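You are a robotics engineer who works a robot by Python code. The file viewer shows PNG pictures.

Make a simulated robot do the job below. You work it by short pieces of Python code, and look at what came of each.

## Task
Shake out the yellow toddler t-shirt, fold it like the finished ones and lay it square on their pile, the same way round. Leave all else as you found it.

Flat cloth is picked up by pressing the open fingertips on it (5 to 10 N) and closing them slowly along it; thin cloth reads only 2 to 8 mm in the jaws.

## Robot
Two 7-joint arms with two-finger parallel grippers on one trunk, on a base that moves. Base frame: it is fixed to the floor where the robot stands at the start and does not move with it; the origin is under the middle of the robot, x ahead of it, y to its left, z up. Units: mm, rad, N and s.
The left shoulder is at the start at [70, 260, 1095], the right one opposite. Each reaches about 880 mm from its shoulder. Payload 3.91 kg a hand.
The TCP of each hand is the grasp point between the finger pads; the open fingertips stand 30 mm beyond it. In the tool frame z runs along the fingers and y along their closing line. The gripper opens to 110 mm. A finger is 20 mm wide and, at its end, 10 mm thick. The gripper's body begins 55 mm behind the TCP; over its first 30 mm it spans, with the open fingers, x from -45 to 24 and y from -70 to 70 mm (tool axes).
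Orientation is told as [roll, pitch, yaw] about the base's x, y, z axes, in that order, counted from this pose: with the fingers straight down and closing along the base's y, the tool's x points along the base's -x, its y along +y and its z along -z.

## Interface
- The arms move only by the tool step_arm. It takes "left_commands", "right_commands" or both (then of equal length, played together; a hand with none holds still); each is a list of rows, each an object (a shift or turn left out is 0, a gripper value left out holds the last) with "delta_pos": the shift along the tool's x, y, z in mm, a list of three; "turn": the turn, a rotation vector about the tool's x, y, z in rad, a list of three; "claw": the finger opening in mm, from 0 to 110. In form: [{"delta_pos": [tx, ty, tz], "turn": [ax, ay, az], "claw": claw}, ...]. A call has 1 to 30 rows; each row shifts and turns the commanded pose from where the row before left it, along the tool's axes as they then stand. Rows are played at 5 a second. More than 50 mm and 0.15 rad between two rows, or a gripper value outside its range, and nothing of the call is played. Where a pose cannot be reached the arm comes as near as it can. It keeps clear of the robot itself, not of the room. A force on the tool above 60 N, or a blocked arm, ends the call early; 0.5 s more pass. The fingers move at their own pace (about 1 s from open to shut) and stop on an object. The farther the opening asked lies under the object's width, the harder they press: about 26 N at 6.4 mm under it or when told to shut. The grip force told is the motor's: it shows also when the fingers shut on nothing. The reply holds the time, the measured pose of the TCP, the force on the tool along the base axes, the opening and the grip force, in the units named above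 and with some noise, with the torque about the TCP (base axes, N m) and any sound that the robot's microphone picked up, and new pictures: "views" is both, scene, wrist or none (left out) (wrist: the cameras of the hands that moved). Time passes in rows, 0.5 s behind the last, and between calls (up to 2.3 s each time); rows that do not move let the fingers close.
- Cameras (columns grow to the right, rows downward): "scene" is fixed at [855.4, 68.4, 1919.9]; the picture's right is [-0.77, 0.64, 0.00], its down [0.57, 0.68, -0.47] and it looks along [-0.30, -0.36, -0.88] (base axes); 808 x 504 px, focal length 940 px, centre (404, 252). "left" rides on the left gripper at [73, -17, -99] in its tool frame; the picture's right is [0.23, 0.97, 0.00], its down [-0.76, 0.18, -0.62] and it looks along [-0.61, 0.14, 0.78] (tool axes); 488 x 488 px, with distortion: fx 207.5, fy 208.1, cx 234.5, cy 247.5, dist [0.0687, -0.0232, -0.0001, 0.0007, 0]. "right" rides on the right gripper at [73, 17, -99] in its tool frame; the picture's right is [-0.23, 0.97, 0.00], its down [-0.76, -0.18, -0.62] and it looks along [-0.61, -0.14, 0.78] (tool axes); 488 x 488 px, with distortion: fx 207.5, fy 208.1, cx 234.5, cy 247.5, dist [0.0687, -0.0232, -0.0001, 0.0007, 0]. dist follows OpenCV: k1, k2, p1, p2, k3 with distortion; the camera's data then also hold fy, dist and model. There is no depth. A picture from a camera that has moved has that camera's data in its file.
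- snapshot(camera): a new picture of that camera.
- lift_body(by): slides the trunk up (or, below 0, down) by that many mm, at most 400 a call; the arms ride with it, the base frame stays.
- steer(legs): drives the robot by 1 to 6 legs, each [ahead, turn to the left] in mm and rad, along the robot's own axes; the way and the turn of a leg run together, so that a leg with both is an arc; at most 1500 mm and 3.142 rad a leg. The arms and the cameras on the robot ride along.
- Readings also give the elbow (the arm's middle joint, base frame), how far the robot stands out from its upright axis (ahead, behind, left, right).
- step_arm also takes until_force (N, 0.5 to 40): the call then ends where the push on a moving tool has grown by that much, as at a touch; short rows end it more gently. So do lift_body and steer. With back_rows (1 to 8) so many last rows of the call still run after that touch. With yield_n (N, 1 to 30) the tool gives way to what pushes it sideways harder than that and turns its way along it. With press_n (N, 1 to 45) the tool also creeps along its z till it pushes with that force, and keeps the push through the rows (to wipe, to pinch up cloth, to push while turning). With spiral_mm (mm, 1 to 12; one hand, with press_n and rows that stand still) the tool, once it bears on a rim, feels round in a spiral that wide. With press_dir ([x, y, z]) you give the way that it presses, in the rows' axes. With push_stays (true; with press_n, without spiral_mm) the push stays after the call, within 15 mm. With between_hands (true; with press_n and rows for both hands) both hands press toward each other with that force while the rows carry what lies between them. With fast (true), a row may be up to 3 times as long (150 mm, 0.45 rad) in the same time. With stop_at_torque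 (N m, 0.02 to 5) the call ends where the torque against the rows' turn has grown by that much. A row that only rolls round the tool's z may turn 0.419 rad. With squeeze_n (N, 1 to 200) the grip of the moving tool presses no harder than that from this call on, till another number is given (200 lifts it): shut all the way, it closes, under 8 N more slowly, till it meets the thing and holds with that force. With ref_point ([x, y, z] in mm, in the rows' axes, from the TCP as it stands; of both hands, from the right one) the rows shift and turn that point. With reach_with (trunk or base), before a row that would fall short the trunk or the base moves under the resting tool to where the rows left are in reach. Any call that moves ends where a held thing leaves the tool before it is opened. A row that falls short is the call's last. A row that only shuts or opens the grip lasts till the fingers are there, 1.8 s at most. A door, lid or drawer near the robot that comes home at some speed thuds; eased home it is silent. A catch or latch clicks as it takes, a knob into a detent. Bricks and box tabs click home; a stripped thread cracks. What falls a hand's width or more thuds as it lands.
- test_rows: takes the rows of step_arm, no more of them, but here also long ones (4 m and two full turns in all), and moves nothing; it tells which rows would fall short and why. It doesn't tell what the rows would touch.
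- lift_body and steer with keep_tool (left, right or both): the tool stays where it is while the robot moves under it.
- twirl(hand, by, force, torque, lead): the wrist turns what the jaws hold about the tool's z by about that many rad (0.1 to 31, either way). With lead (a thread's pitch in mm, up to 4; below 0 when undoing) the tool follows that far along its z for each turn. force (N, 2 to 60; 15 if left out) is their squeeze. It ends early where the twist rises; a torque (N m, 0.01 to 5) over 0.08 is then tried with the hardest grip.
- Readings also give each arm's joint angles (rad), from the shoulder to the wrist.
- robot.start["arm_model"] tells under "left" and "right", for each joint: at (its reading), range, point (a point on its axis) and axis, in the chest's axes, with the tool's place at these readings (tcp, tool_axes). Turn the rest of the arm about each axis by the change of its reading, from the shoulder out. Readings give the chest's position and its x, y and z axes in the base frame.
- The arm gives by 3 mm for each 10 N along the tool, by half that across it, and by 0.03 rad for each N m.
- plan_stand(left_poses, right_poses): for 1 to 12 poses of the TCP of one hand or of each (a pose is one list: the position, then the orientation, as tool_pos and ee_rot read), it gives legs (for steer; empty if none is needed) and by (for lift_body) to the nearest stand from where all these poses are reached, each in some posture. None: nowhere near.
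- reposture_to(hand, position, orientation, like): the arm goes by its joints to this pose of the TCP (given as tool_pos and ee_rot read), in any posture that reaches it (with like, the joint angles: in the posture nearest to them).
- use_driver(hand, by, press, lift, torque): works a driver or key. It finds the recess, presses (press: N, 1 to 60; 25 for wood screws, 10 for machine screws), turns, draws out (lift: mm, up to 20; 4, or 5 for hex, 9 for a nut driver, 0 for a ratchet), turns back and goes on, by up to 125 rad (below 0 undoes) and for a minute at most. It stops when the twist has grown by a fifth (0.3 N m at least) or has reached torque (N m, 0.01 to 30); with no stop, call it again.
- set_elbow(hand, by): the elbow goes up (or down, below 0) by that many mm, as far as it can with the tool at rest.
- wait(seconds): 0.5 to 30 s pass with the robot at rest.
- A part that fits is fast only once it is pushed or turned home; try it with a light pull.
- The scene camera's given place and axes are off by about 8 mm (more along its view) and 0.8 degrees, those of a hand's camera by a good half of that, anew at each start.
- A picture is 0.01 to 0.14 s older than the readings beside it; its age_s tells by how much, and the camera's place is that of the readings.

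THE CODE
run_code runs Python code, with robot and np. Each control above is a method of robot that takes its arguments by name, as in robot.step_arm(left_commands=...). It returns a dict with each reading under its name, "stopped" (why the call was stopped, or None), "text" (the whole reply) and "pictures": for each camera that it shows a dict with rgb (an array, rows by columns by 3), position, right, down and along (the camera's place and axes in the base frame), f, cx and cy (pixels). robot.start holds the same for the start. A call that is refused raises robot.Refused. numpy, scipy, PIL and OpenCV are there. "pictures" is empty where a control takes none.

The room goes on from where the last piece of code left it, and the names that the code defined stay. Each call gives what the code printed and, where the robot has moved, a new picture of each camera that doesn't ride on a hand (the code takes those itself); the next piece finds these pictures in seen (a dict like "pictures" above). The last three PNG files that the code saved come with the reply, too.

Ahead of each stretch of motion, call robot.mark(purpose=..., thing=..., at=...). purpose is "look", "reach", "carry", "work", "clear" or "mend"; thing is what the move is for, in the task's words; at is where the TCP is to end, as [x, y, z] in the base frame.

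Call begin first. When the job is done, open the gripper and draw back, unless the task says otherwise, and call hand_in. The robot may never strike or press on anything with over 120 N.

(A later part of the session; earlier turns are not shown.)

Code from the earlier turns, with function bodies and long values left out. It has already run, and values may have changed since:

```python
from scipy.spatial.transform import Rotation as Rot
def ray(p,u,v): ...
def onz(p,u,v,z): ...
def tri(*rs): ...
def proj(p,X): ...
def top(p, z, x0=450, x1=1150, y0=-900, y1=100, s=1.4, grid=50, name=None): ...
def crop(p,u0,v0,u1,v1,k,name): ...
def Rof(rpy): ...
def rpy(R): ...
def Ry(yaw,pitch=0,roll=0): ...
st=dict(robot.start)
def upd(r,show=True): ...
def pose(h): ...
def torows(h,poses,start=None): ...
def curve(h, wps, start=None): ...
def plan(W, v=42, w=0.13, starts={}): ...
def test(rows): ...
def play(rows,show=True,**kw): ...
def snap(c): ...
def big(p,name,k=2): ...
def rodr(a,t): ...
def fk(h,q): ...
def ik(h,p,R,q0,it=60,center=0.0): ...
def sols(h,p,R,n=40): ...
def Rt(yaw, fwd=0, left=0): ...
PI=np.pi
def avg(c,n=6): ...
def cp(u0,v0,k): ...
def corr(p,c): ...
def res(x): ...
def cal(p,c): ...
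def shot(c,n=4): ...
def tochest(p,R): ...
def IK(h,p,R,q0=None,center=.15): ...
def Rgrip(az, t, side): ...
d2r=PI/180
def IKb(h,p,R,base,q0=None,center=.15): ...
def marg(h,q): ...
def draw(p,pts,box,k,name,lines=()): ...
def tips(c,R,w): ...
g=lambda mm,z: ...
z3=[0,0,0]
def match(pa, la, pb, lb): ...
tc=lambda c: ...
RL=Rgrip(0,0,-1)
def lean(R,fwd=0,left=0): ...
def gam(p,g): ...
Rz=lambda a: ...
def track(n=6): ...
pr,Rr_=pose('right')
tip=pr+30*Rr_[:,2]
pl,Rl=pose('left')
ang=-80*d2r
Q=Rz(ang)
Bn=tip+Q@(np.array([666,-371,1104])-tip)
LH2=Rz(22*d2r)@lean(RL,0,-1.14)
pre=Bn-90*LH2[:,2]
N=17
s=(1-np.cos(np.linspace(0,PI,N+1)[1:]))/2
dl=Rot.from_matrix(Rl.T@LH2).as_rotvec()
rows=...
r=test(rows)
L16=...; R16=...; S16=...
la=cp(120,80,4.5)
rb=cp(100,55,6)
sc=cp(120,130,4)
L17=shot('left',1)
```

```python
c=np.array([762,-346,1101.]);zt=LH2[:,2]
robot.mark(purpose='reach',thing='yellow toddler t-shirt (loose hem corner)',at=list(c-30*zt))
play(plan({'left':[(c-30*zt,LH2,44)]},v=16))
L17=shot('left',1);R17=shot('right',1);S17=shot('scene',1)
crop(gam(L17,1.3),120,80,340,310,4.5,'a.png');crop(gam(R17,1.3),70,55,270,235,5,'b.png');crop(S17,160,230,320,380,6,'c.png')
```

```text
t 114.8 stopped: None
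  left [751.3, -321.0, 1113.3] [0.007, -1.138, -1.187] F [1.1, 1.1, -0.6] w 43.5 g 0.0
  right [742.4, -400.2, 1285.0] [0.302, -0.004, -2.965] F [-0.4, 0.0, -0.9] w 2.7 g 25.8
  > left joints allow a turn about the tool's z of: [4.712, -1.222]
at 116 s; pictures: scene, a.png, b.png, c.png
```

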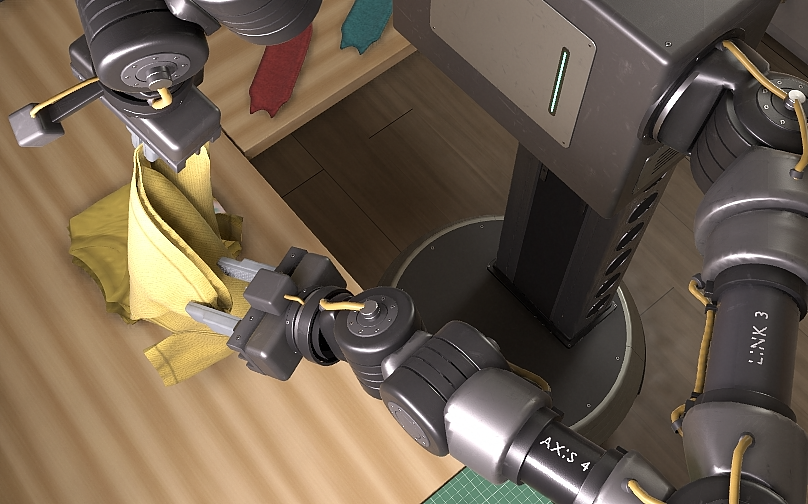

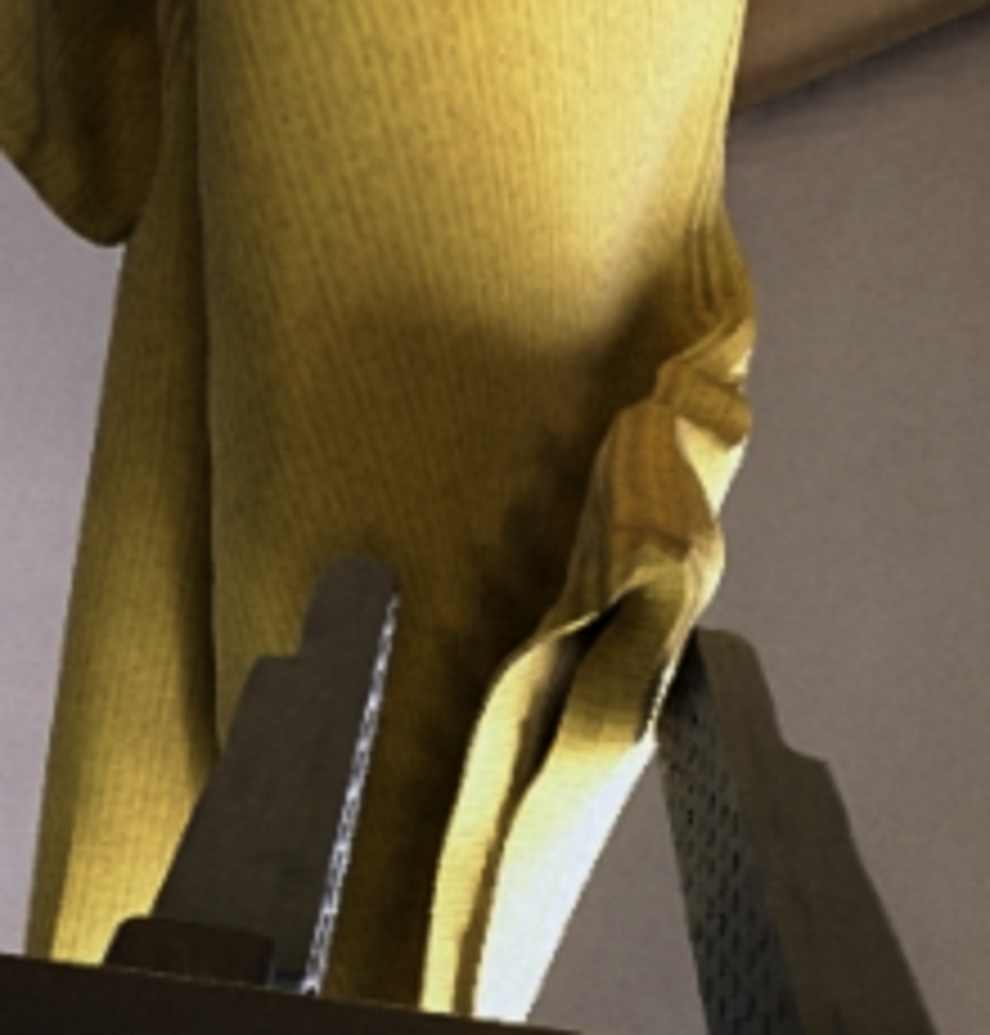

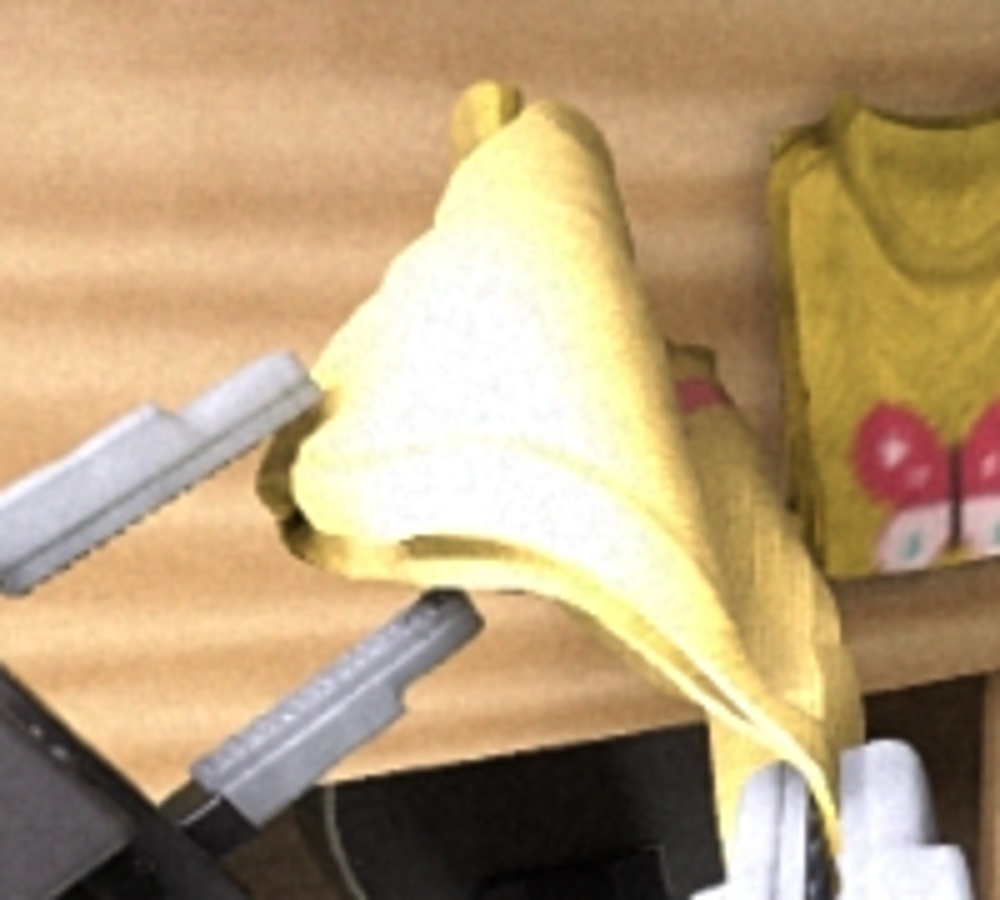

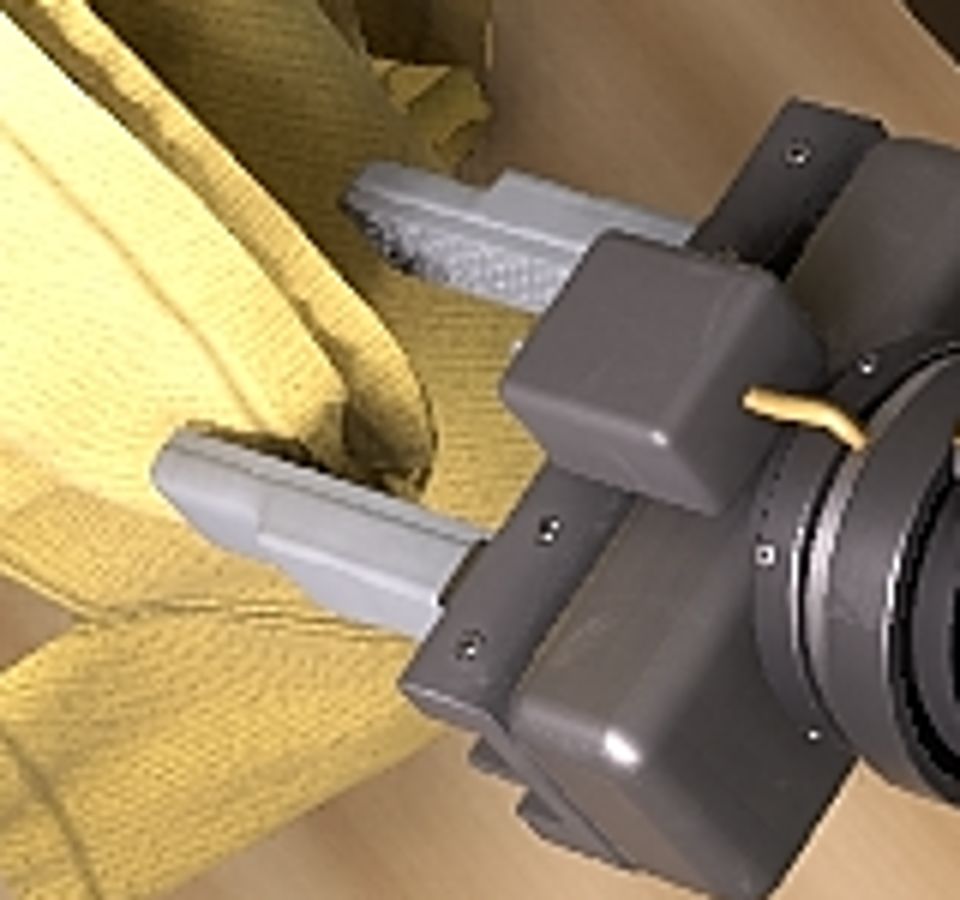

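```python
robot.mark(purpose='work',thing='yellow toddler t-shirt (grip the hem corner)',at=list(c-27*zt))
upd(robot.step_arm(left_commands=[{'delta_pos':[0,3,2],'claw':30},{'delta_pos':[0,3,1],'claw':16},{'delta_pos':z3,'claw':0},{'delta_pos':z3}]))
L18=shot('left',1);crop(gam(L18,1.0),120,80,340,310,4.5,'a.png')
WL=[([745,-255,1190],lean(Rz(10*d2r)@RL,.15,-.65)),([730,-200,1255],lean(RL,.3,-.15))]
WR=[([736,-405,1270],lean(Ry(230*d2r),.25,-.1)),([730,-413,1255],lean(RL,.3,.0))]
rows=plan({'left':WL,'right':WR},v=30,w=.12); r=test(rows)
```

```text
t 117.1 stopped: None
  left [758.0, -320.8, 1112.1] [0.007, -1.138, -1.187] F [1.2, 1.0, -0.5] w 3.2 g 26.5
  right [742.6, -400.3, 1285.0] [0.302, -0.004, -2.965] F [-0.5, -0.2, -1.2] w 2.7 g 26.3
  > left joints allow a turn about the tool's z of: [4.712, -1.222]
12 rows; every row is in reach
at 117 s; pictures: scene, a.png
```

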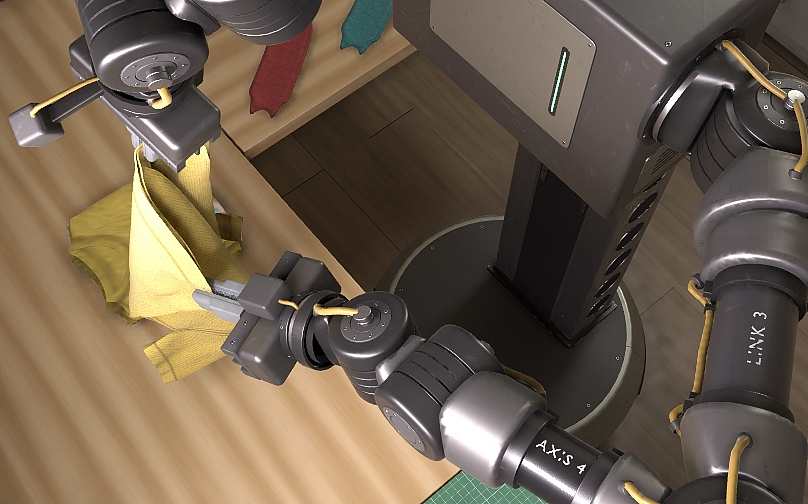

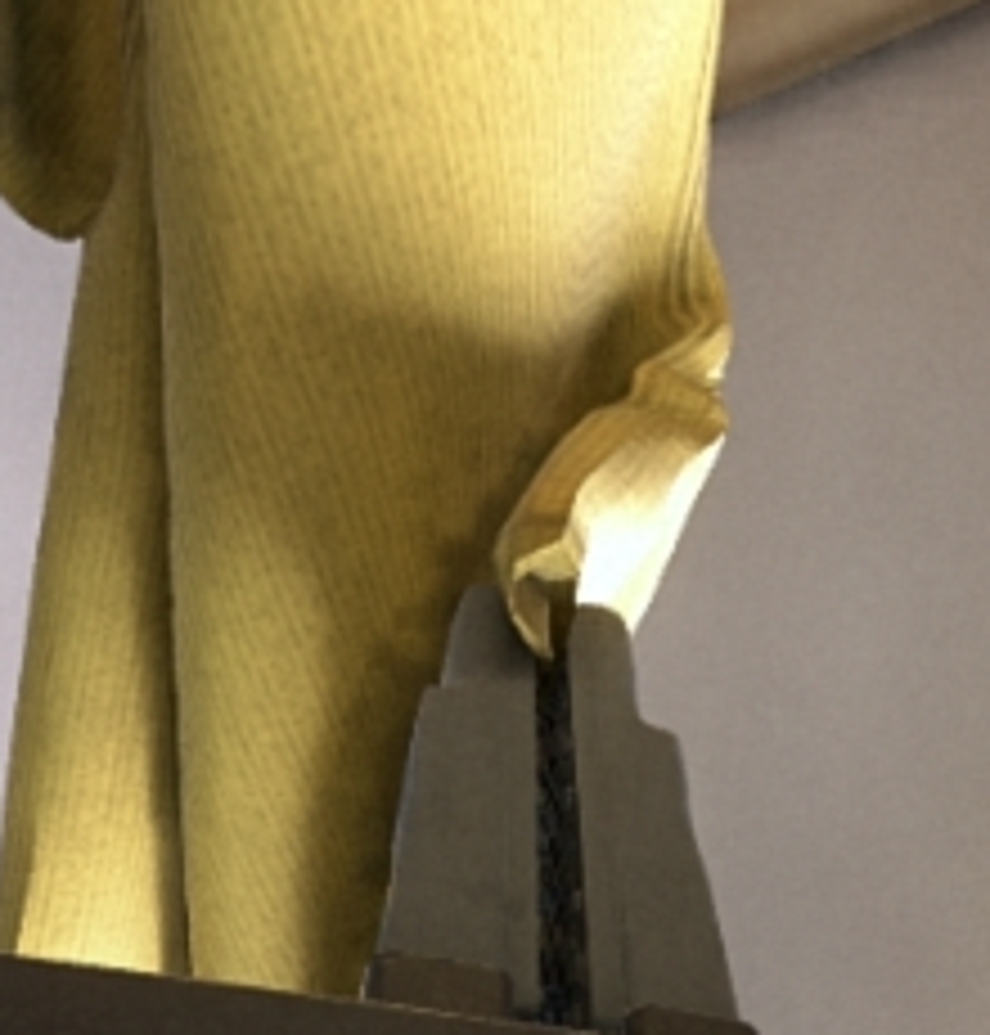

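```python
WL=[([745,-258,1190],lean(Rz(10*d2r)@RL,.15,-.65)),([730,-203,1255],lean(RL,.3,-.15))]
WR=[([736,-403,1270],lean(Ry(230*d2r),.25,-.1)),([730,-408,1255],lean(RL,.3,.0))]
rows=plan({'left':WL,'right':WR},v=30,w=.12)
robot.mark(purpose='work',thing='yellow toddler t-shirt (spread it)',at=[730,-203,1255])
play(rows)
big(snap('left'),'l.png');big(snap('right'),'r.png');crop(snap('scene'),100,100,400,440,3,'c.png')
```

```text
t 120.8 stopped: None
  left [730.1, -202.7, 1254.1] [0.304, -0.155, -1.594] F [0.1, -0.7, -0.2] w 3.2 g 26.3
  right [729.9, -408.0, 1254.9] [0.302, 0.004, -1.571] F [-1.7, 0.4, -0.8] w 2.7 g 26.3
  > left joints allow a turn about the tool's z of: [4.712, -1.396]
  > right joints allow a turn about the tool's z of: [4.363, -1.745]
at 124 s; pictures: scene, l.png, r.png, c.png
```

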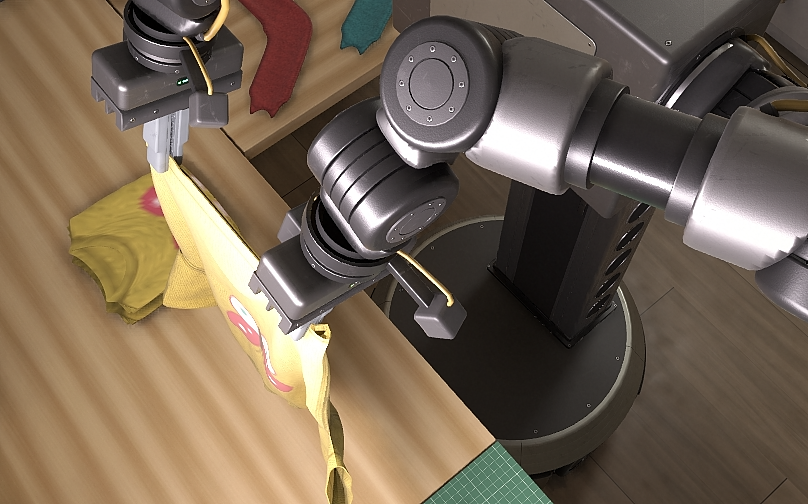

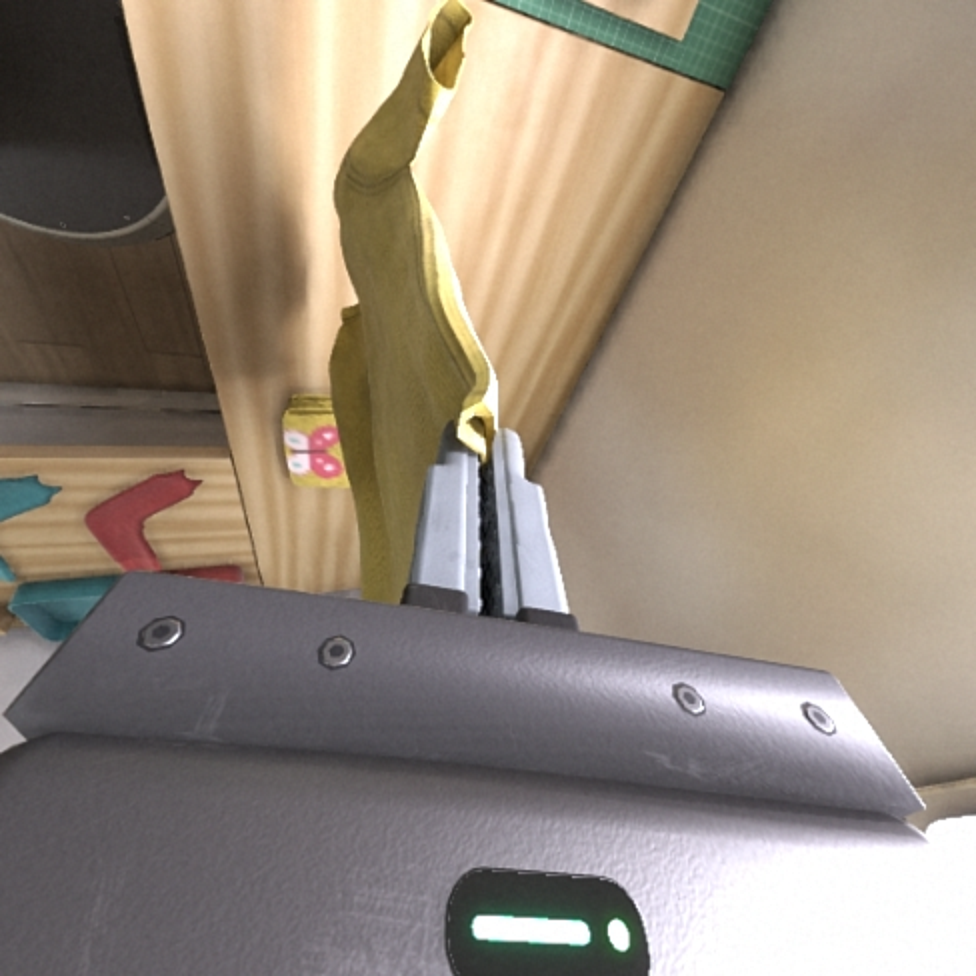

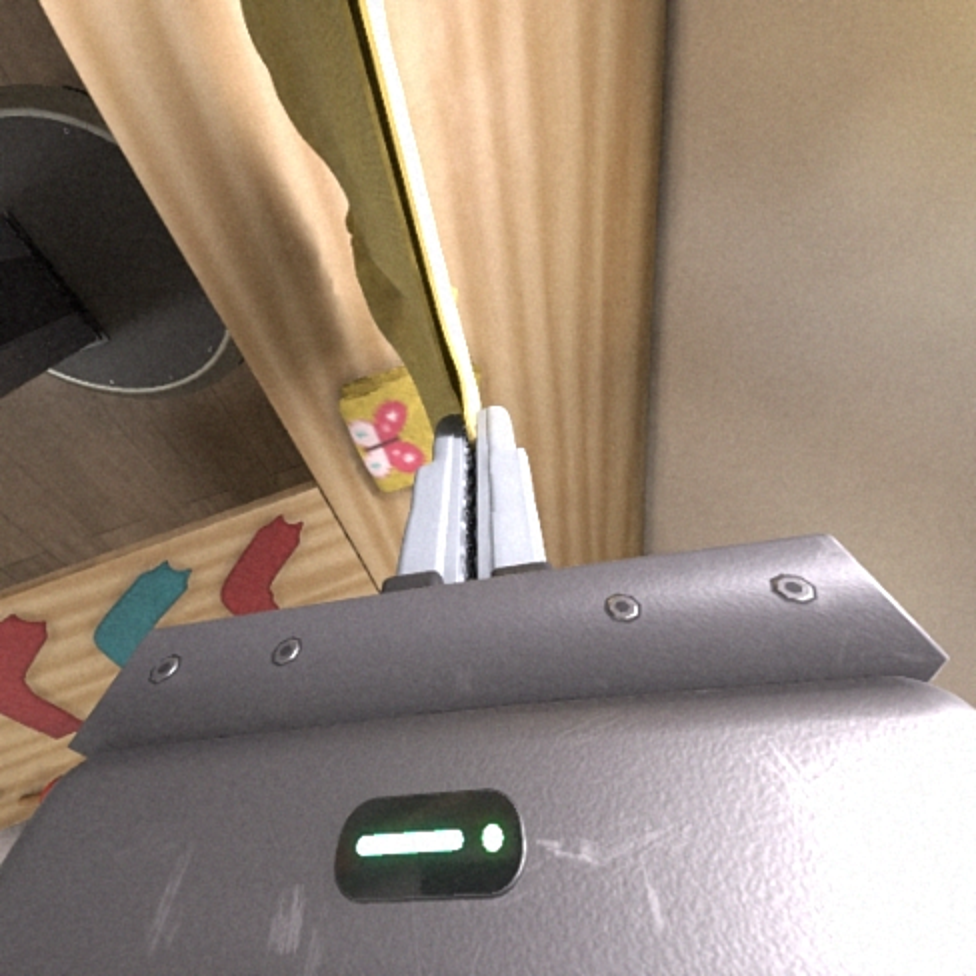

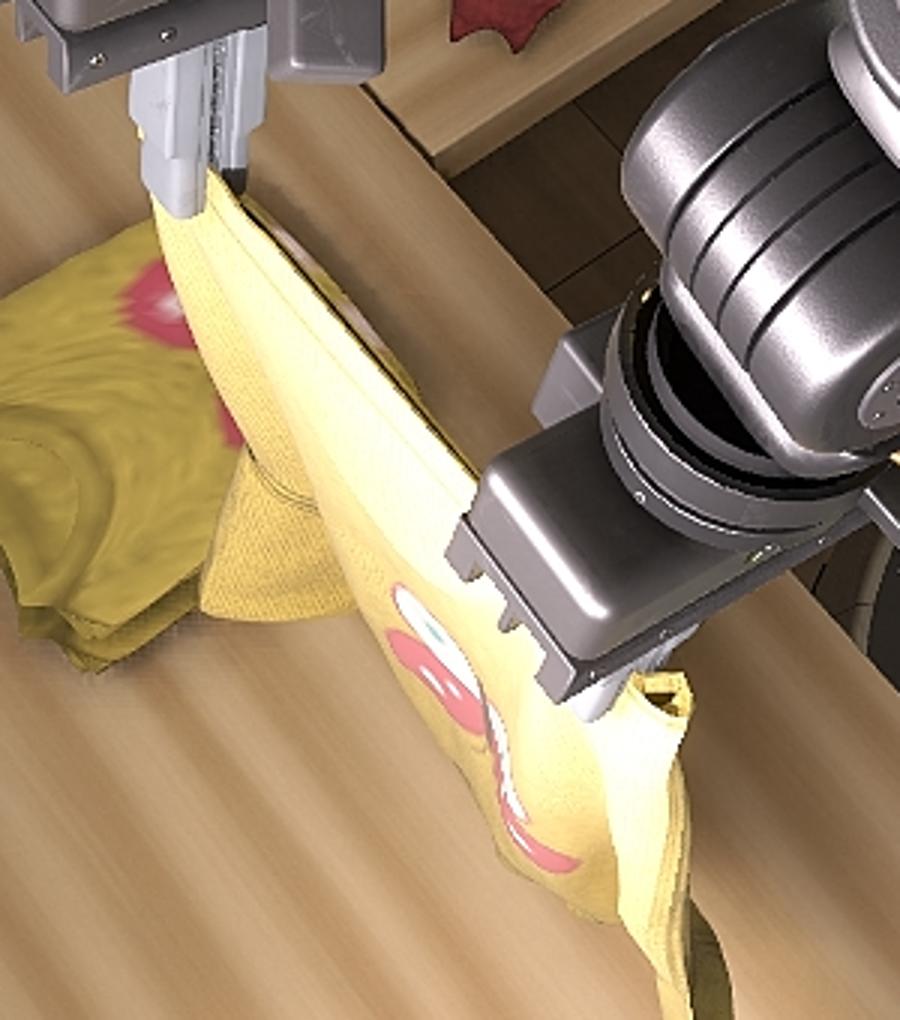

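```python
offs=[(0,0,0),(25,0,50),(-15,0,-15),(25,0,50),(-15,0,-15),(25,0,50),(-10,0,-10),(0,0,0),(0,0,0)]
sh={h:torows(h,[(pose(h)[0]+o,pose(h)[1]) for o in offs]) for h in('left','right')}
t=robot.test_rows(left_commands=sh['left'],right_commands=sh['right'])['text'];print(t)
if 'every row' in t:
    robot.mark(purpose='work',thing='yellow toddler t-shirt (shake it out)',at=[730,-203,1255])
    upd(robot.step_arm(left_commands=sh['left'],right_commands=sh['right'],fast=True))
```

```text
every row is in reach
t 128.6 stopped: None
  left [729.4, -203.0, 1254.3] [0.304, -0.155, -1.594] F [0.0, -0.5, -0.1] w 3.2 g 26.3
  right [729.6, -408.6, 1255.4] [0.302, 0.004, -1.571] F [-1.6, 0.4, -0.9] w 2.7 g 26.2
  > left joints allow a turn about the tool's z of: [4.712, -1.396]
  > right joints allow a turn about the tool's z of: [4.363, -1.745]
at 129 s; pictures: scene
```

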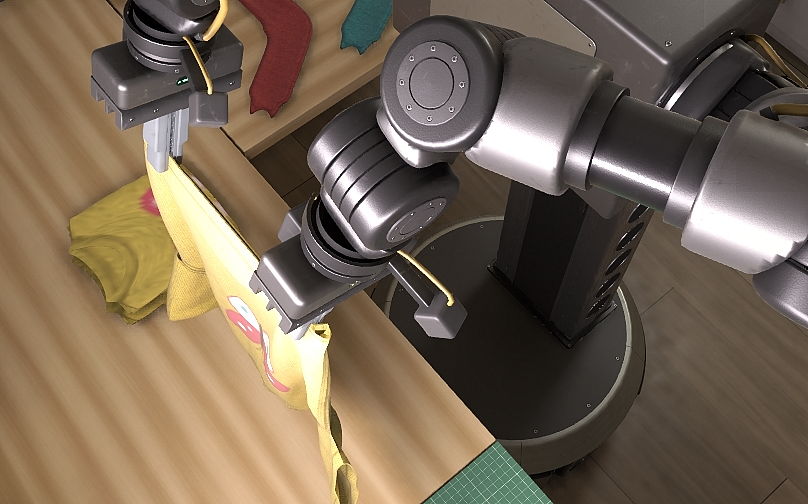

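```python
L19=shot('left',1);R19=shot('right',1);S19=shot('scene',1)
crop(gam(L19,.8),140,0,290,310,4,'a.png');crop(gam(R19,.8),100,0,270,260,4.5,'b.png');crop(gam(S19,1.3),140,220,380,504,4,'c.png')
```

```text
at 132 s; pictures: a.png, b.png, c.png
```

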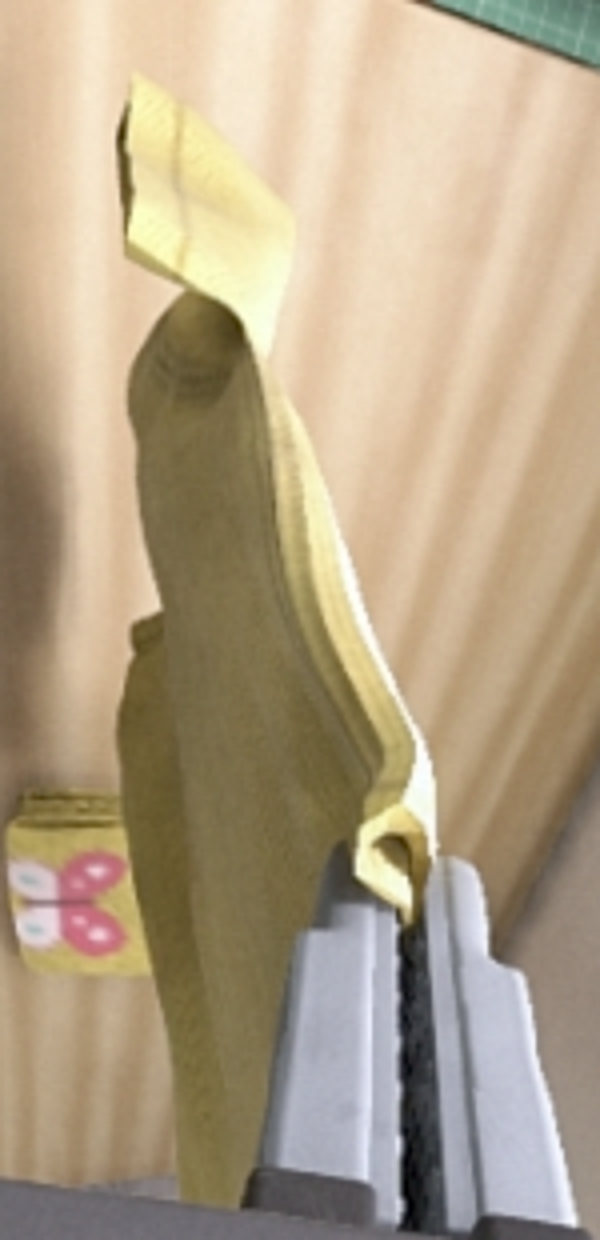

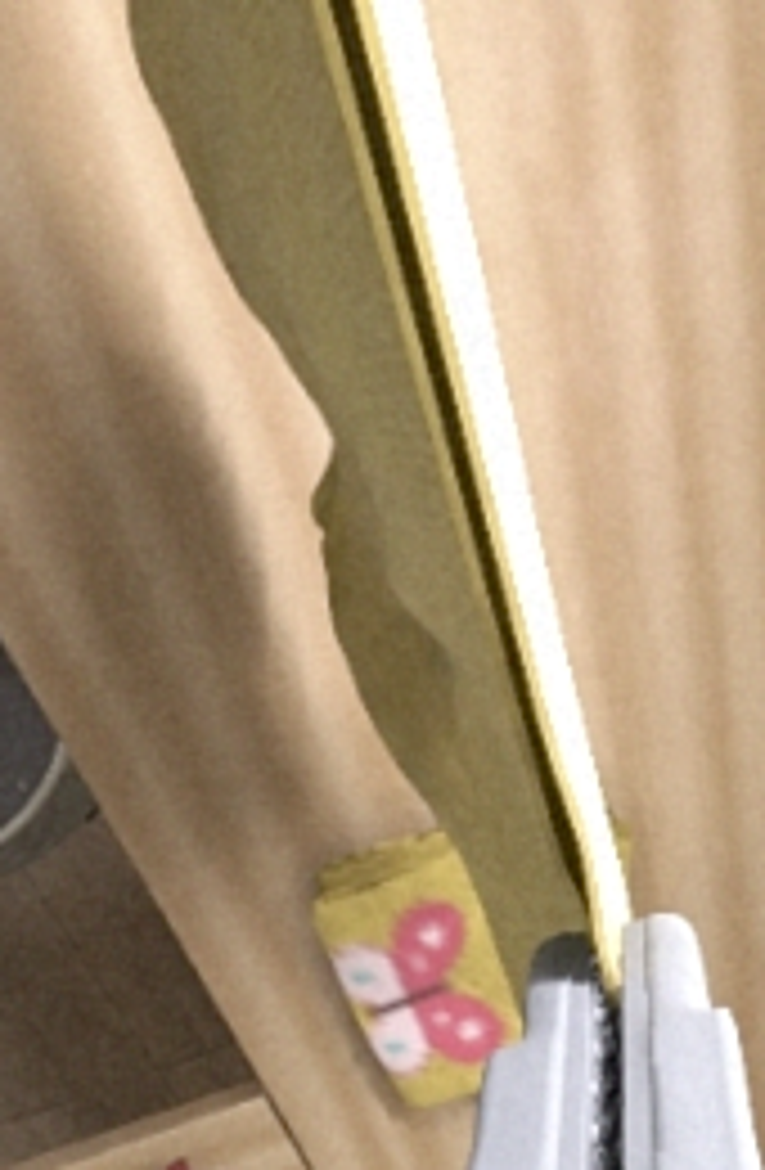

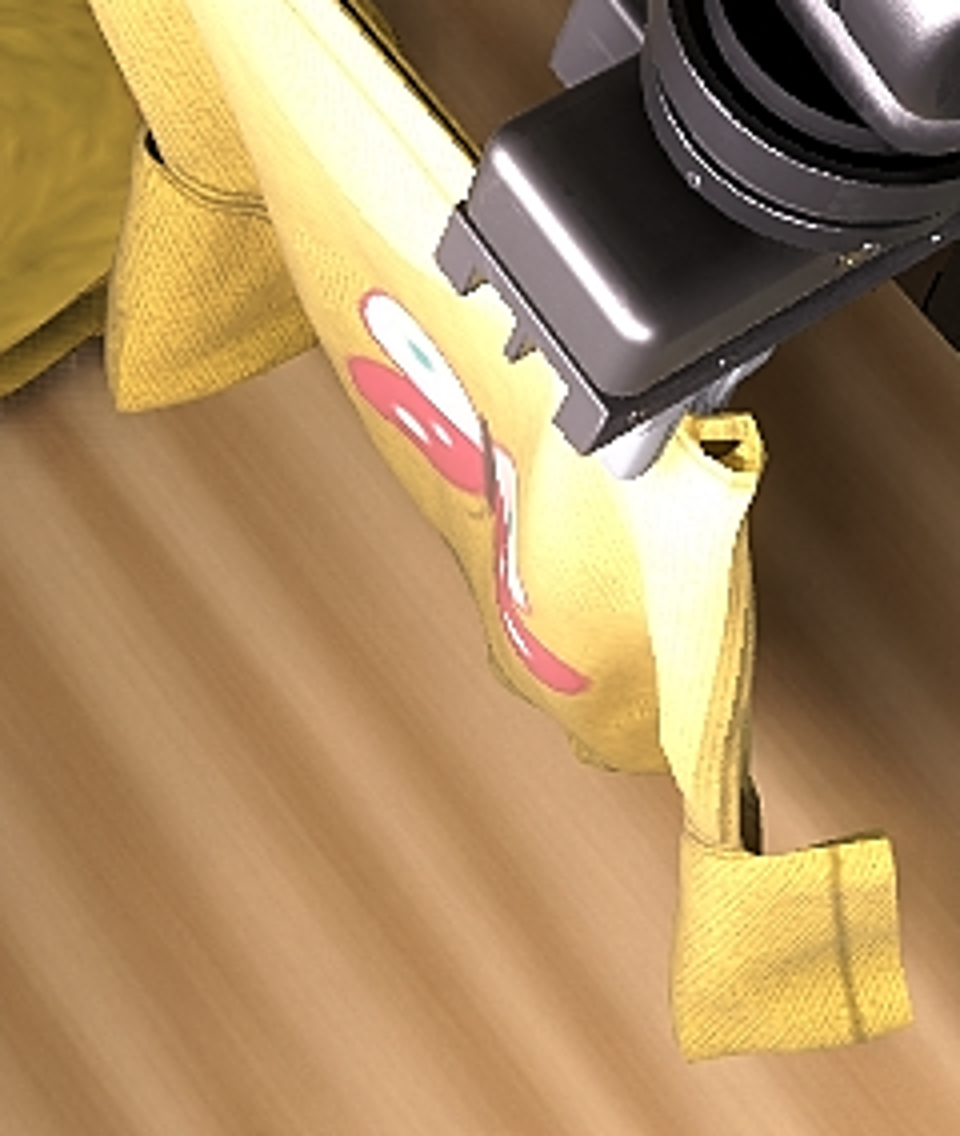

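```python
la=cp(140,0,4);rb=cp(100,0,4.5);sc=cp(140,220,4)
print('cuffL up',tri(ray(L19,*la(126,245)),ray(S19,*sc(888,837))))
print('cuffL low',tri(ray(L19,*la(133,73)),ray(S19,*sc(912,1020))))
print('armpit L',tri(ray(L19,*la(255,355)),ray(S19,*sc(745,852))))
print('sleeve bend',tri(ray(L19,*la(295,215)),ray(S19,*sc(690,1060))))
print('collar R',tri(ray(L19,*la(132,630)),ray(R19,*rb(312,505))))
print('cuffR',tri(ray(R19,*rb(630,835)),ray(S19,*sc(118,410))))
for z in(900,950,1000): print(z,onz(S19,*sc(118,410),z).round(),onz(S19,*sc(148,135),z+60).round())
print(onz(L19,*la(140,410),900),onz(S19,*sc(580,760),860))
```

```text
cuffL up (array([ 711.95, -178.26,  957.56]), [np.float64(0.7313197350433749), np.float64(0.7313197350433709)])
cuffL low (array([ 723.02, -151.3 ,  866.08]), [np.float64(4.434405869529513), np.float64(4.434405869529583)])
armpit L (array([ 748.56, -188.07,  999.04]), [np.float64(1.3336858432671117), np.float64(1.3336858432670806)])
sleeve bend (array([ 780.99, -173.56,  893.94]), [np.float64(5.664705759718037), np.float64(5.664705759718027)])
collar R (array([ 725.68, -356.13,  858.54]), [np.float64(1.7582286731558265), np.float64(1.7582286731559031)])
cuffR (array([ 809.01, -481.04,  897.71]), [np.float64(38.003594836219165), np.float64(38.00359483621881)])
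900 [ 800. -439.  900.] [ 750. -477.  960.]
950 [ 803. -414.  950.] [ 755. -448. 1010.]
1000 [ 805. -389. 1000.] [ 761. -420. 1060.]
[ 722.42 -239.98  900.  ] [ 752.97 -278.42  860.  ]
at 132 s; pictures: none, as the robot has not moved
```

```python
def two(pts,half=101):
    WL=[];WR=[]
    for x,y,z,f in pts:
        a=lean(RL,f,-.12);b=lean(RL,f,0)
        WL.append((np.array([x,y+half,z])-30*a[:,2],a));WR.append((np.array([x,y-half,z])-30*b[:,2],b))
    return {'left':WL,'right':WR}
P=[(640,-335,1205,0),(572,-350,1155,-.25),(660,-315,1095,-.1),(750,-295,1030,0),(835,-290,940,.05),(862,-290,850,.1)]
rows=plan(two(P),v=30); r=test(rows)
```

```text
21 rows; every row is in reach
at 135 s; pictures: scene
```

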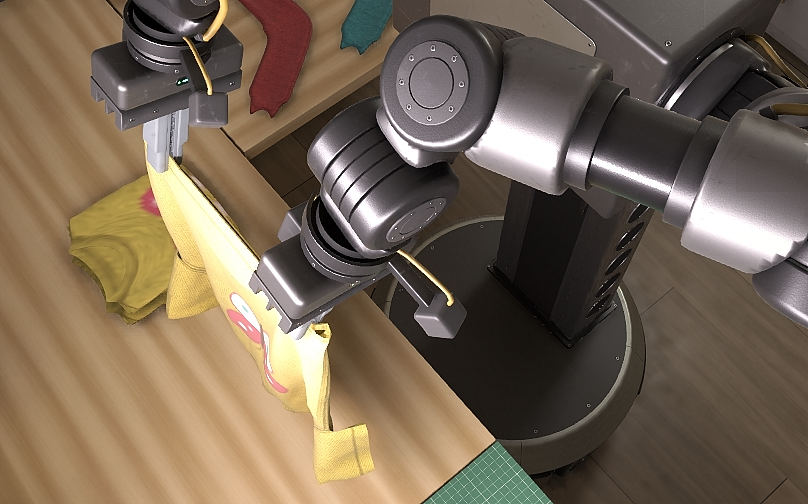

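```python
robot.mark(purpose='work',thing='yellow toddler t-shirt (lay it flat, face down)',at=[860,-185,880])
rows=plan(two(P),v=26)
play(rows)
L20=shot('left',2);R20=shot('right',2);big(L20,'l.png');big(R20,'r.png')
```

```text
t 141.7 stopped: None
  left [859.7, -184.1, 880.0] [0.094, -0.115, -1.58] F [0.0, -0.5, 0.0] w 3.2 g 26.1
  right [859.8, -391.2, 879.8] [0.101, -0.002, -1.571] F [-0.9, 0.9, 0.1] w 2.7 g 26.2
  > left joints allow a turn about the tool's z of: [4.363, -2.094]
  > right joints allow a turn about the tool's z of: [5.061, -1.396]
at 142 s; pictures: scene, l.png, r.png
```

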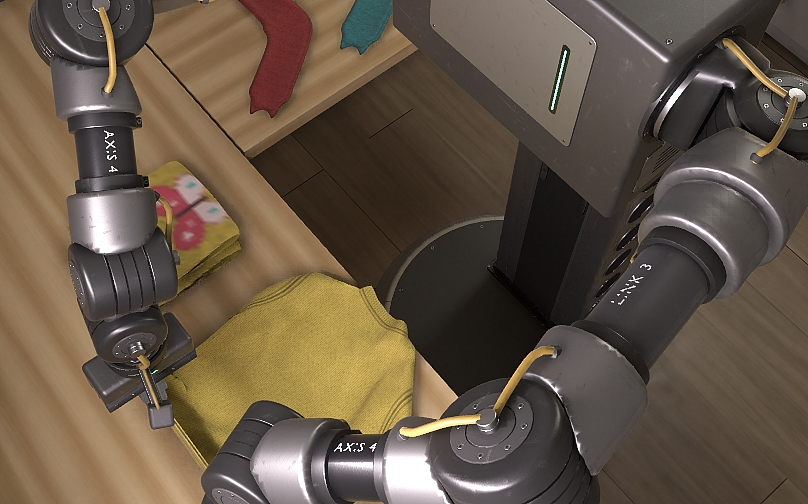

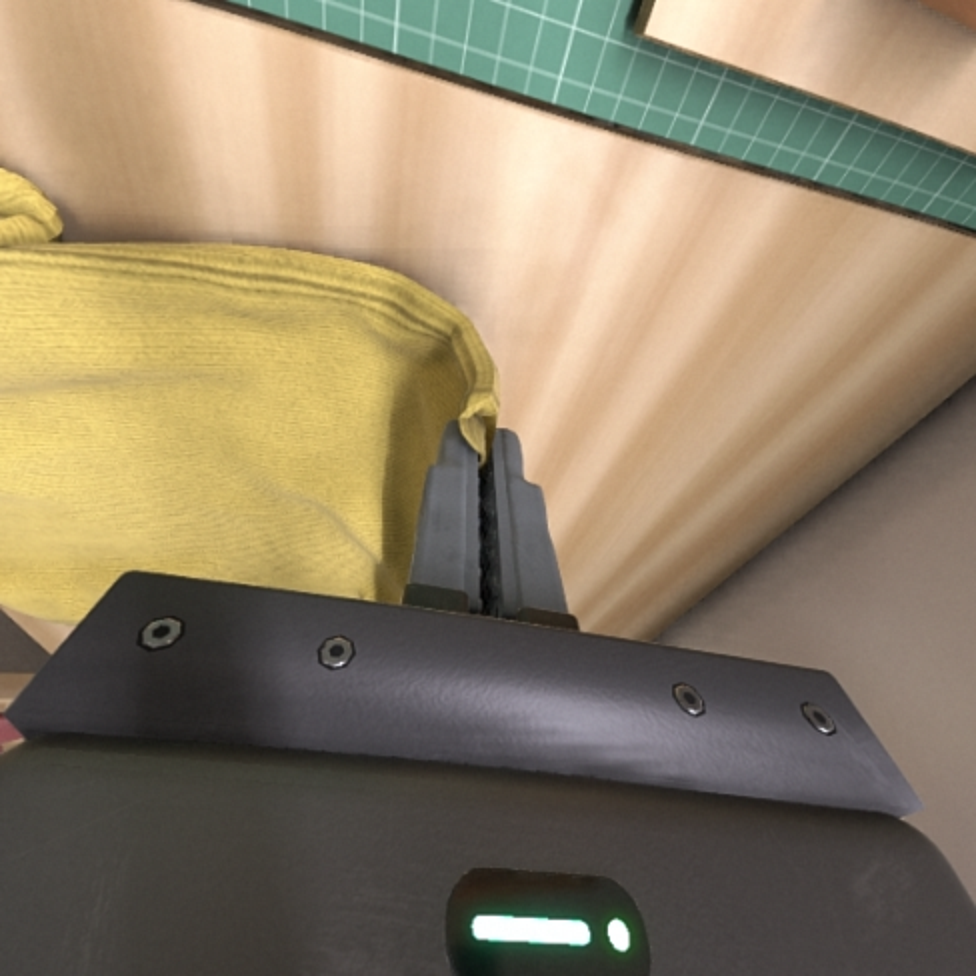

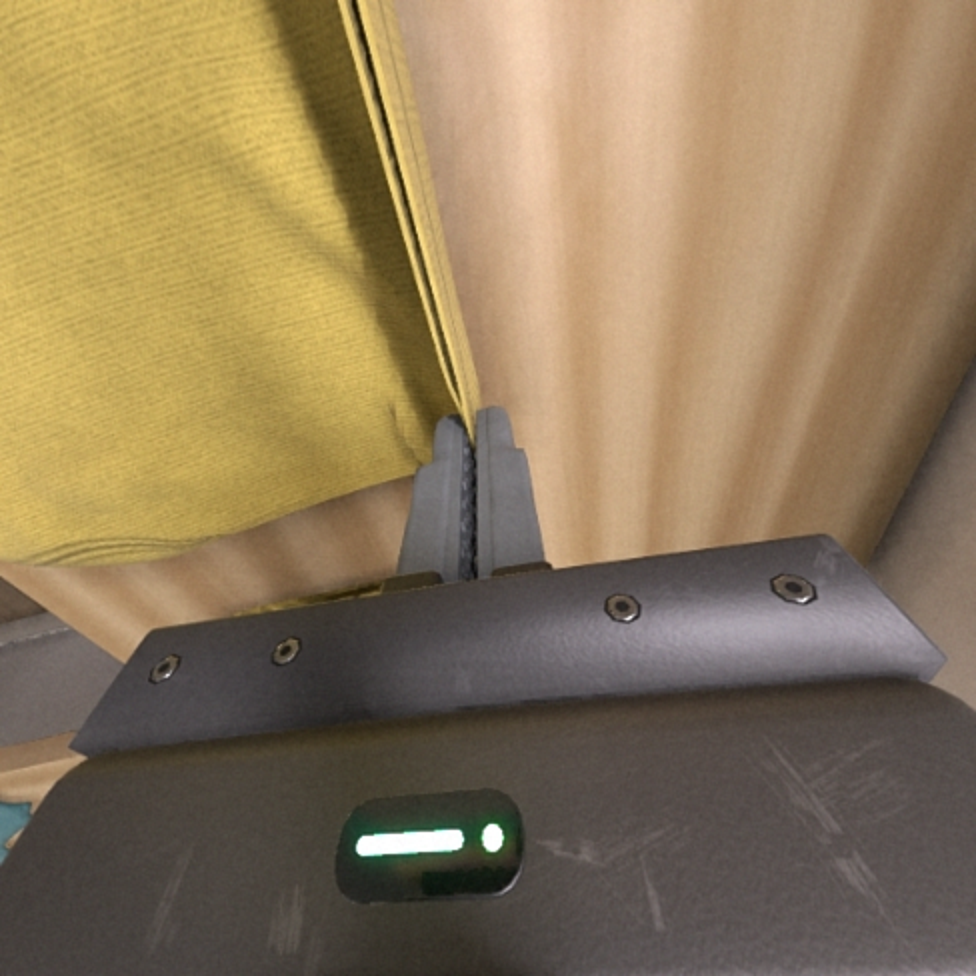

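```python
S20=shot('scene',2)
kw=dict(x0=500,x1=1000,y0=-560,y1=-60,s=2,grid=50)
top(S20,786,name='a.png',**kw);top(L20,786,name='b.png',**kw);top(R20,786,name='c.png',**kw)
```

```text
at 142 s; pictures: a.png, b.png, c.png
```

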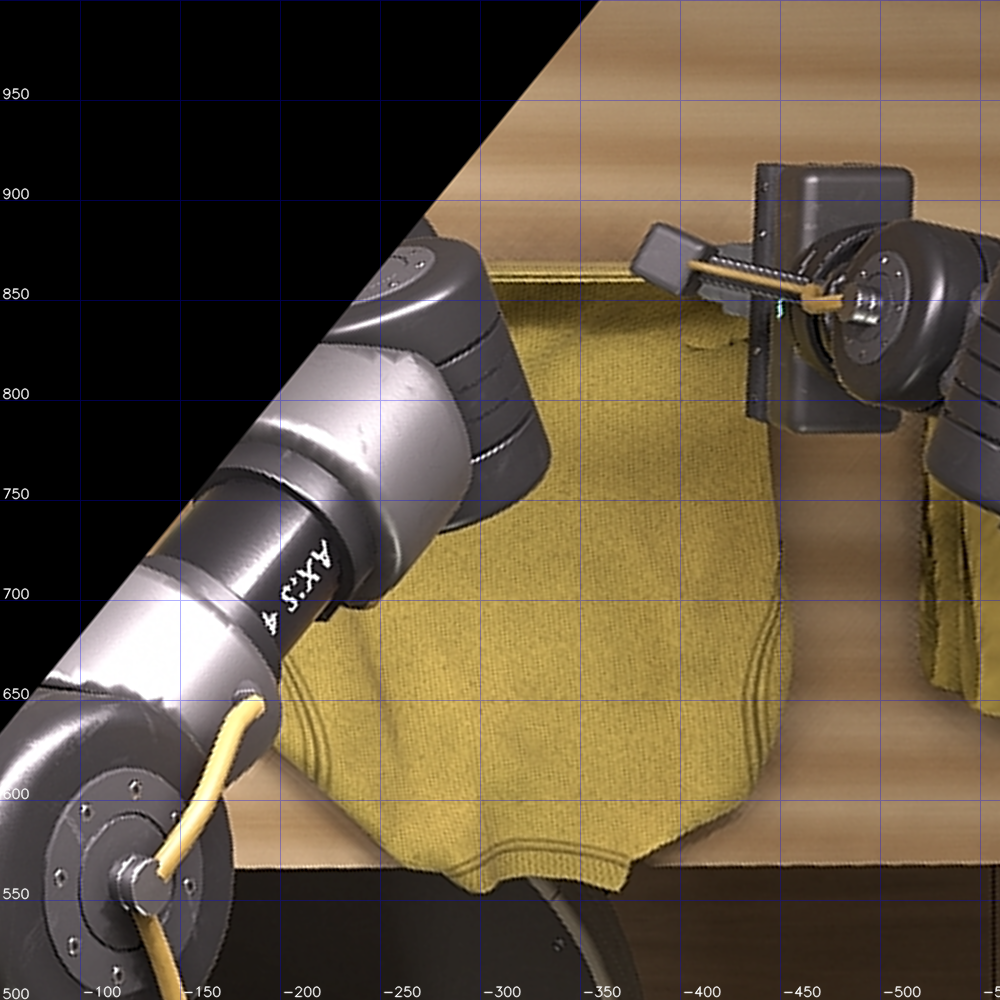

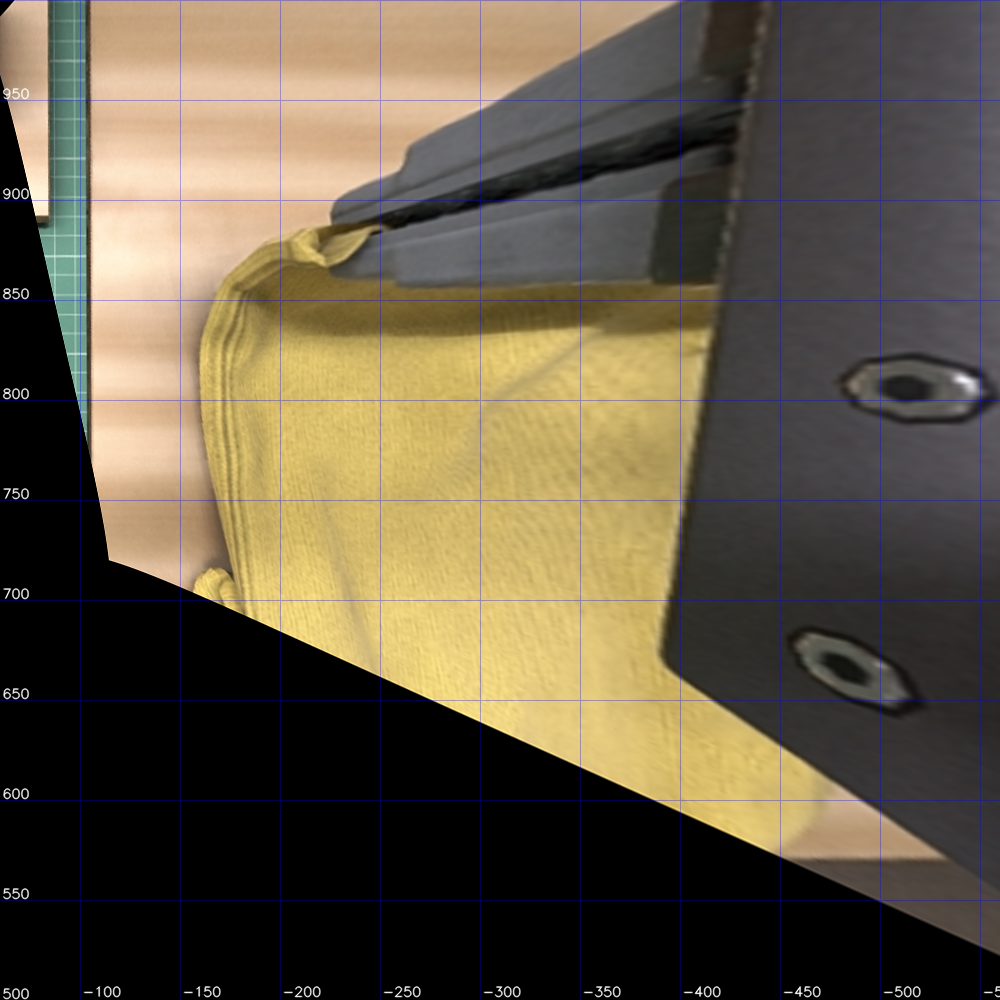

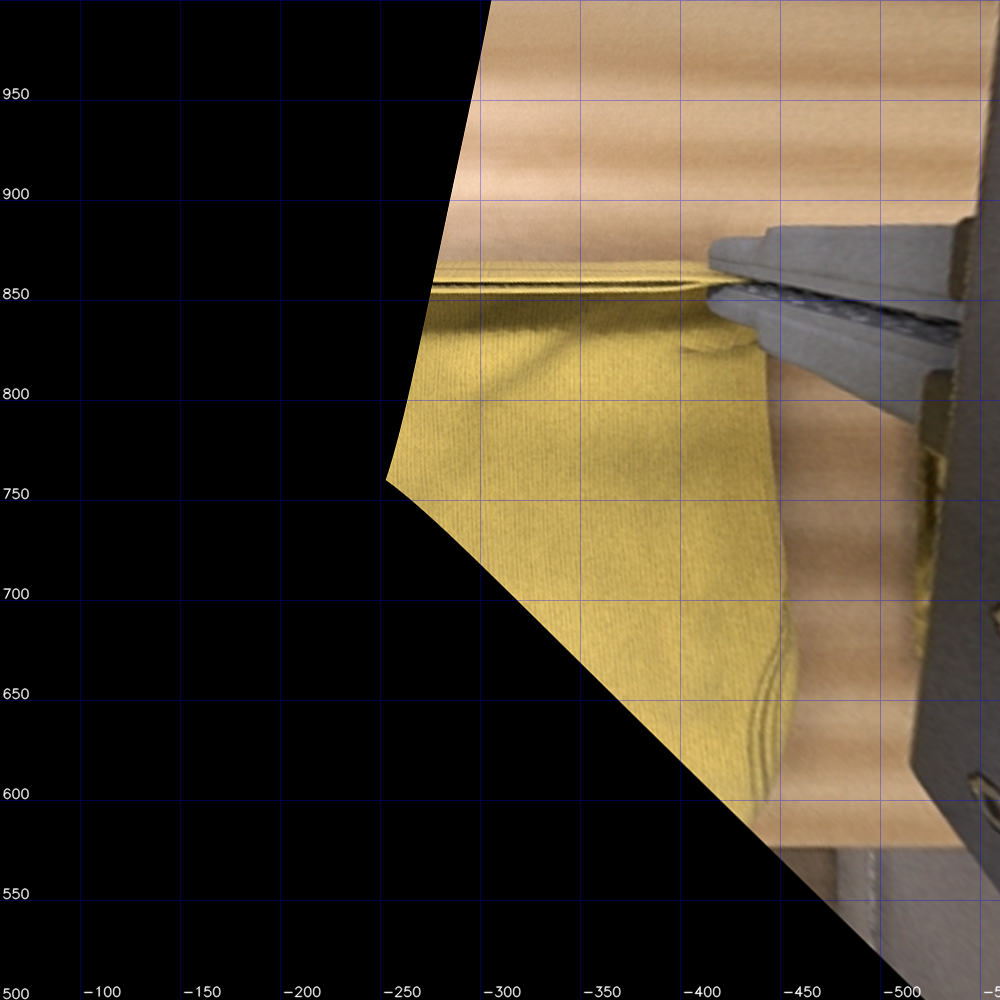

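```python
robot.mark(purpose='work',thing='yellow toddler t-shirt (lay it flat, face down)',at=[950,-203,822])
upd(robot.steer(legs=[[76,-0.028]])); print(st['robot x, y, heading'])
rows=plan(two([(952,-304,793,0)],half=100.5),v=16); r=test(rows)
if 'every row' in r['text']:
    play(rows)
    big(shot('left',1),'l.png');big(shot('right',1),'r.png')
```

```text
t 143.5 stopped: None
  left [940.8, -200.1, 878.5] [0.096, -0.12, -1.607] F [-0.8, -0.7, 0.4] w 3.2 g 25.9
  right [935.5, -406.9, 878.6] [0.1, -0.002, -1.599] F [-0.7, 0.7, 0.3] w 2.7 g 25.9
[329.2, -345.0, -0.002]
4 rows; every row is in reach
t 145.4 stopped: None
  left [950.9, -200.0, 824.1] [0.002, -0.12, -1.571] F [0.3, -0.3, 0.3] w 3.2 g 26.1
  right [950.3, -404.4, 824.2] [0.007, -0.003, -1.571] F [-0.5, 0.0, 0.5] w 2.7 g 25.3
  > left joints allow a turn about the tool's z of: [4.189, -2.443]
  > right joints allow a turn about the tool's z of: [5.76, -1.222]
at 146 s; pictures: scene, l.png, r.png
```

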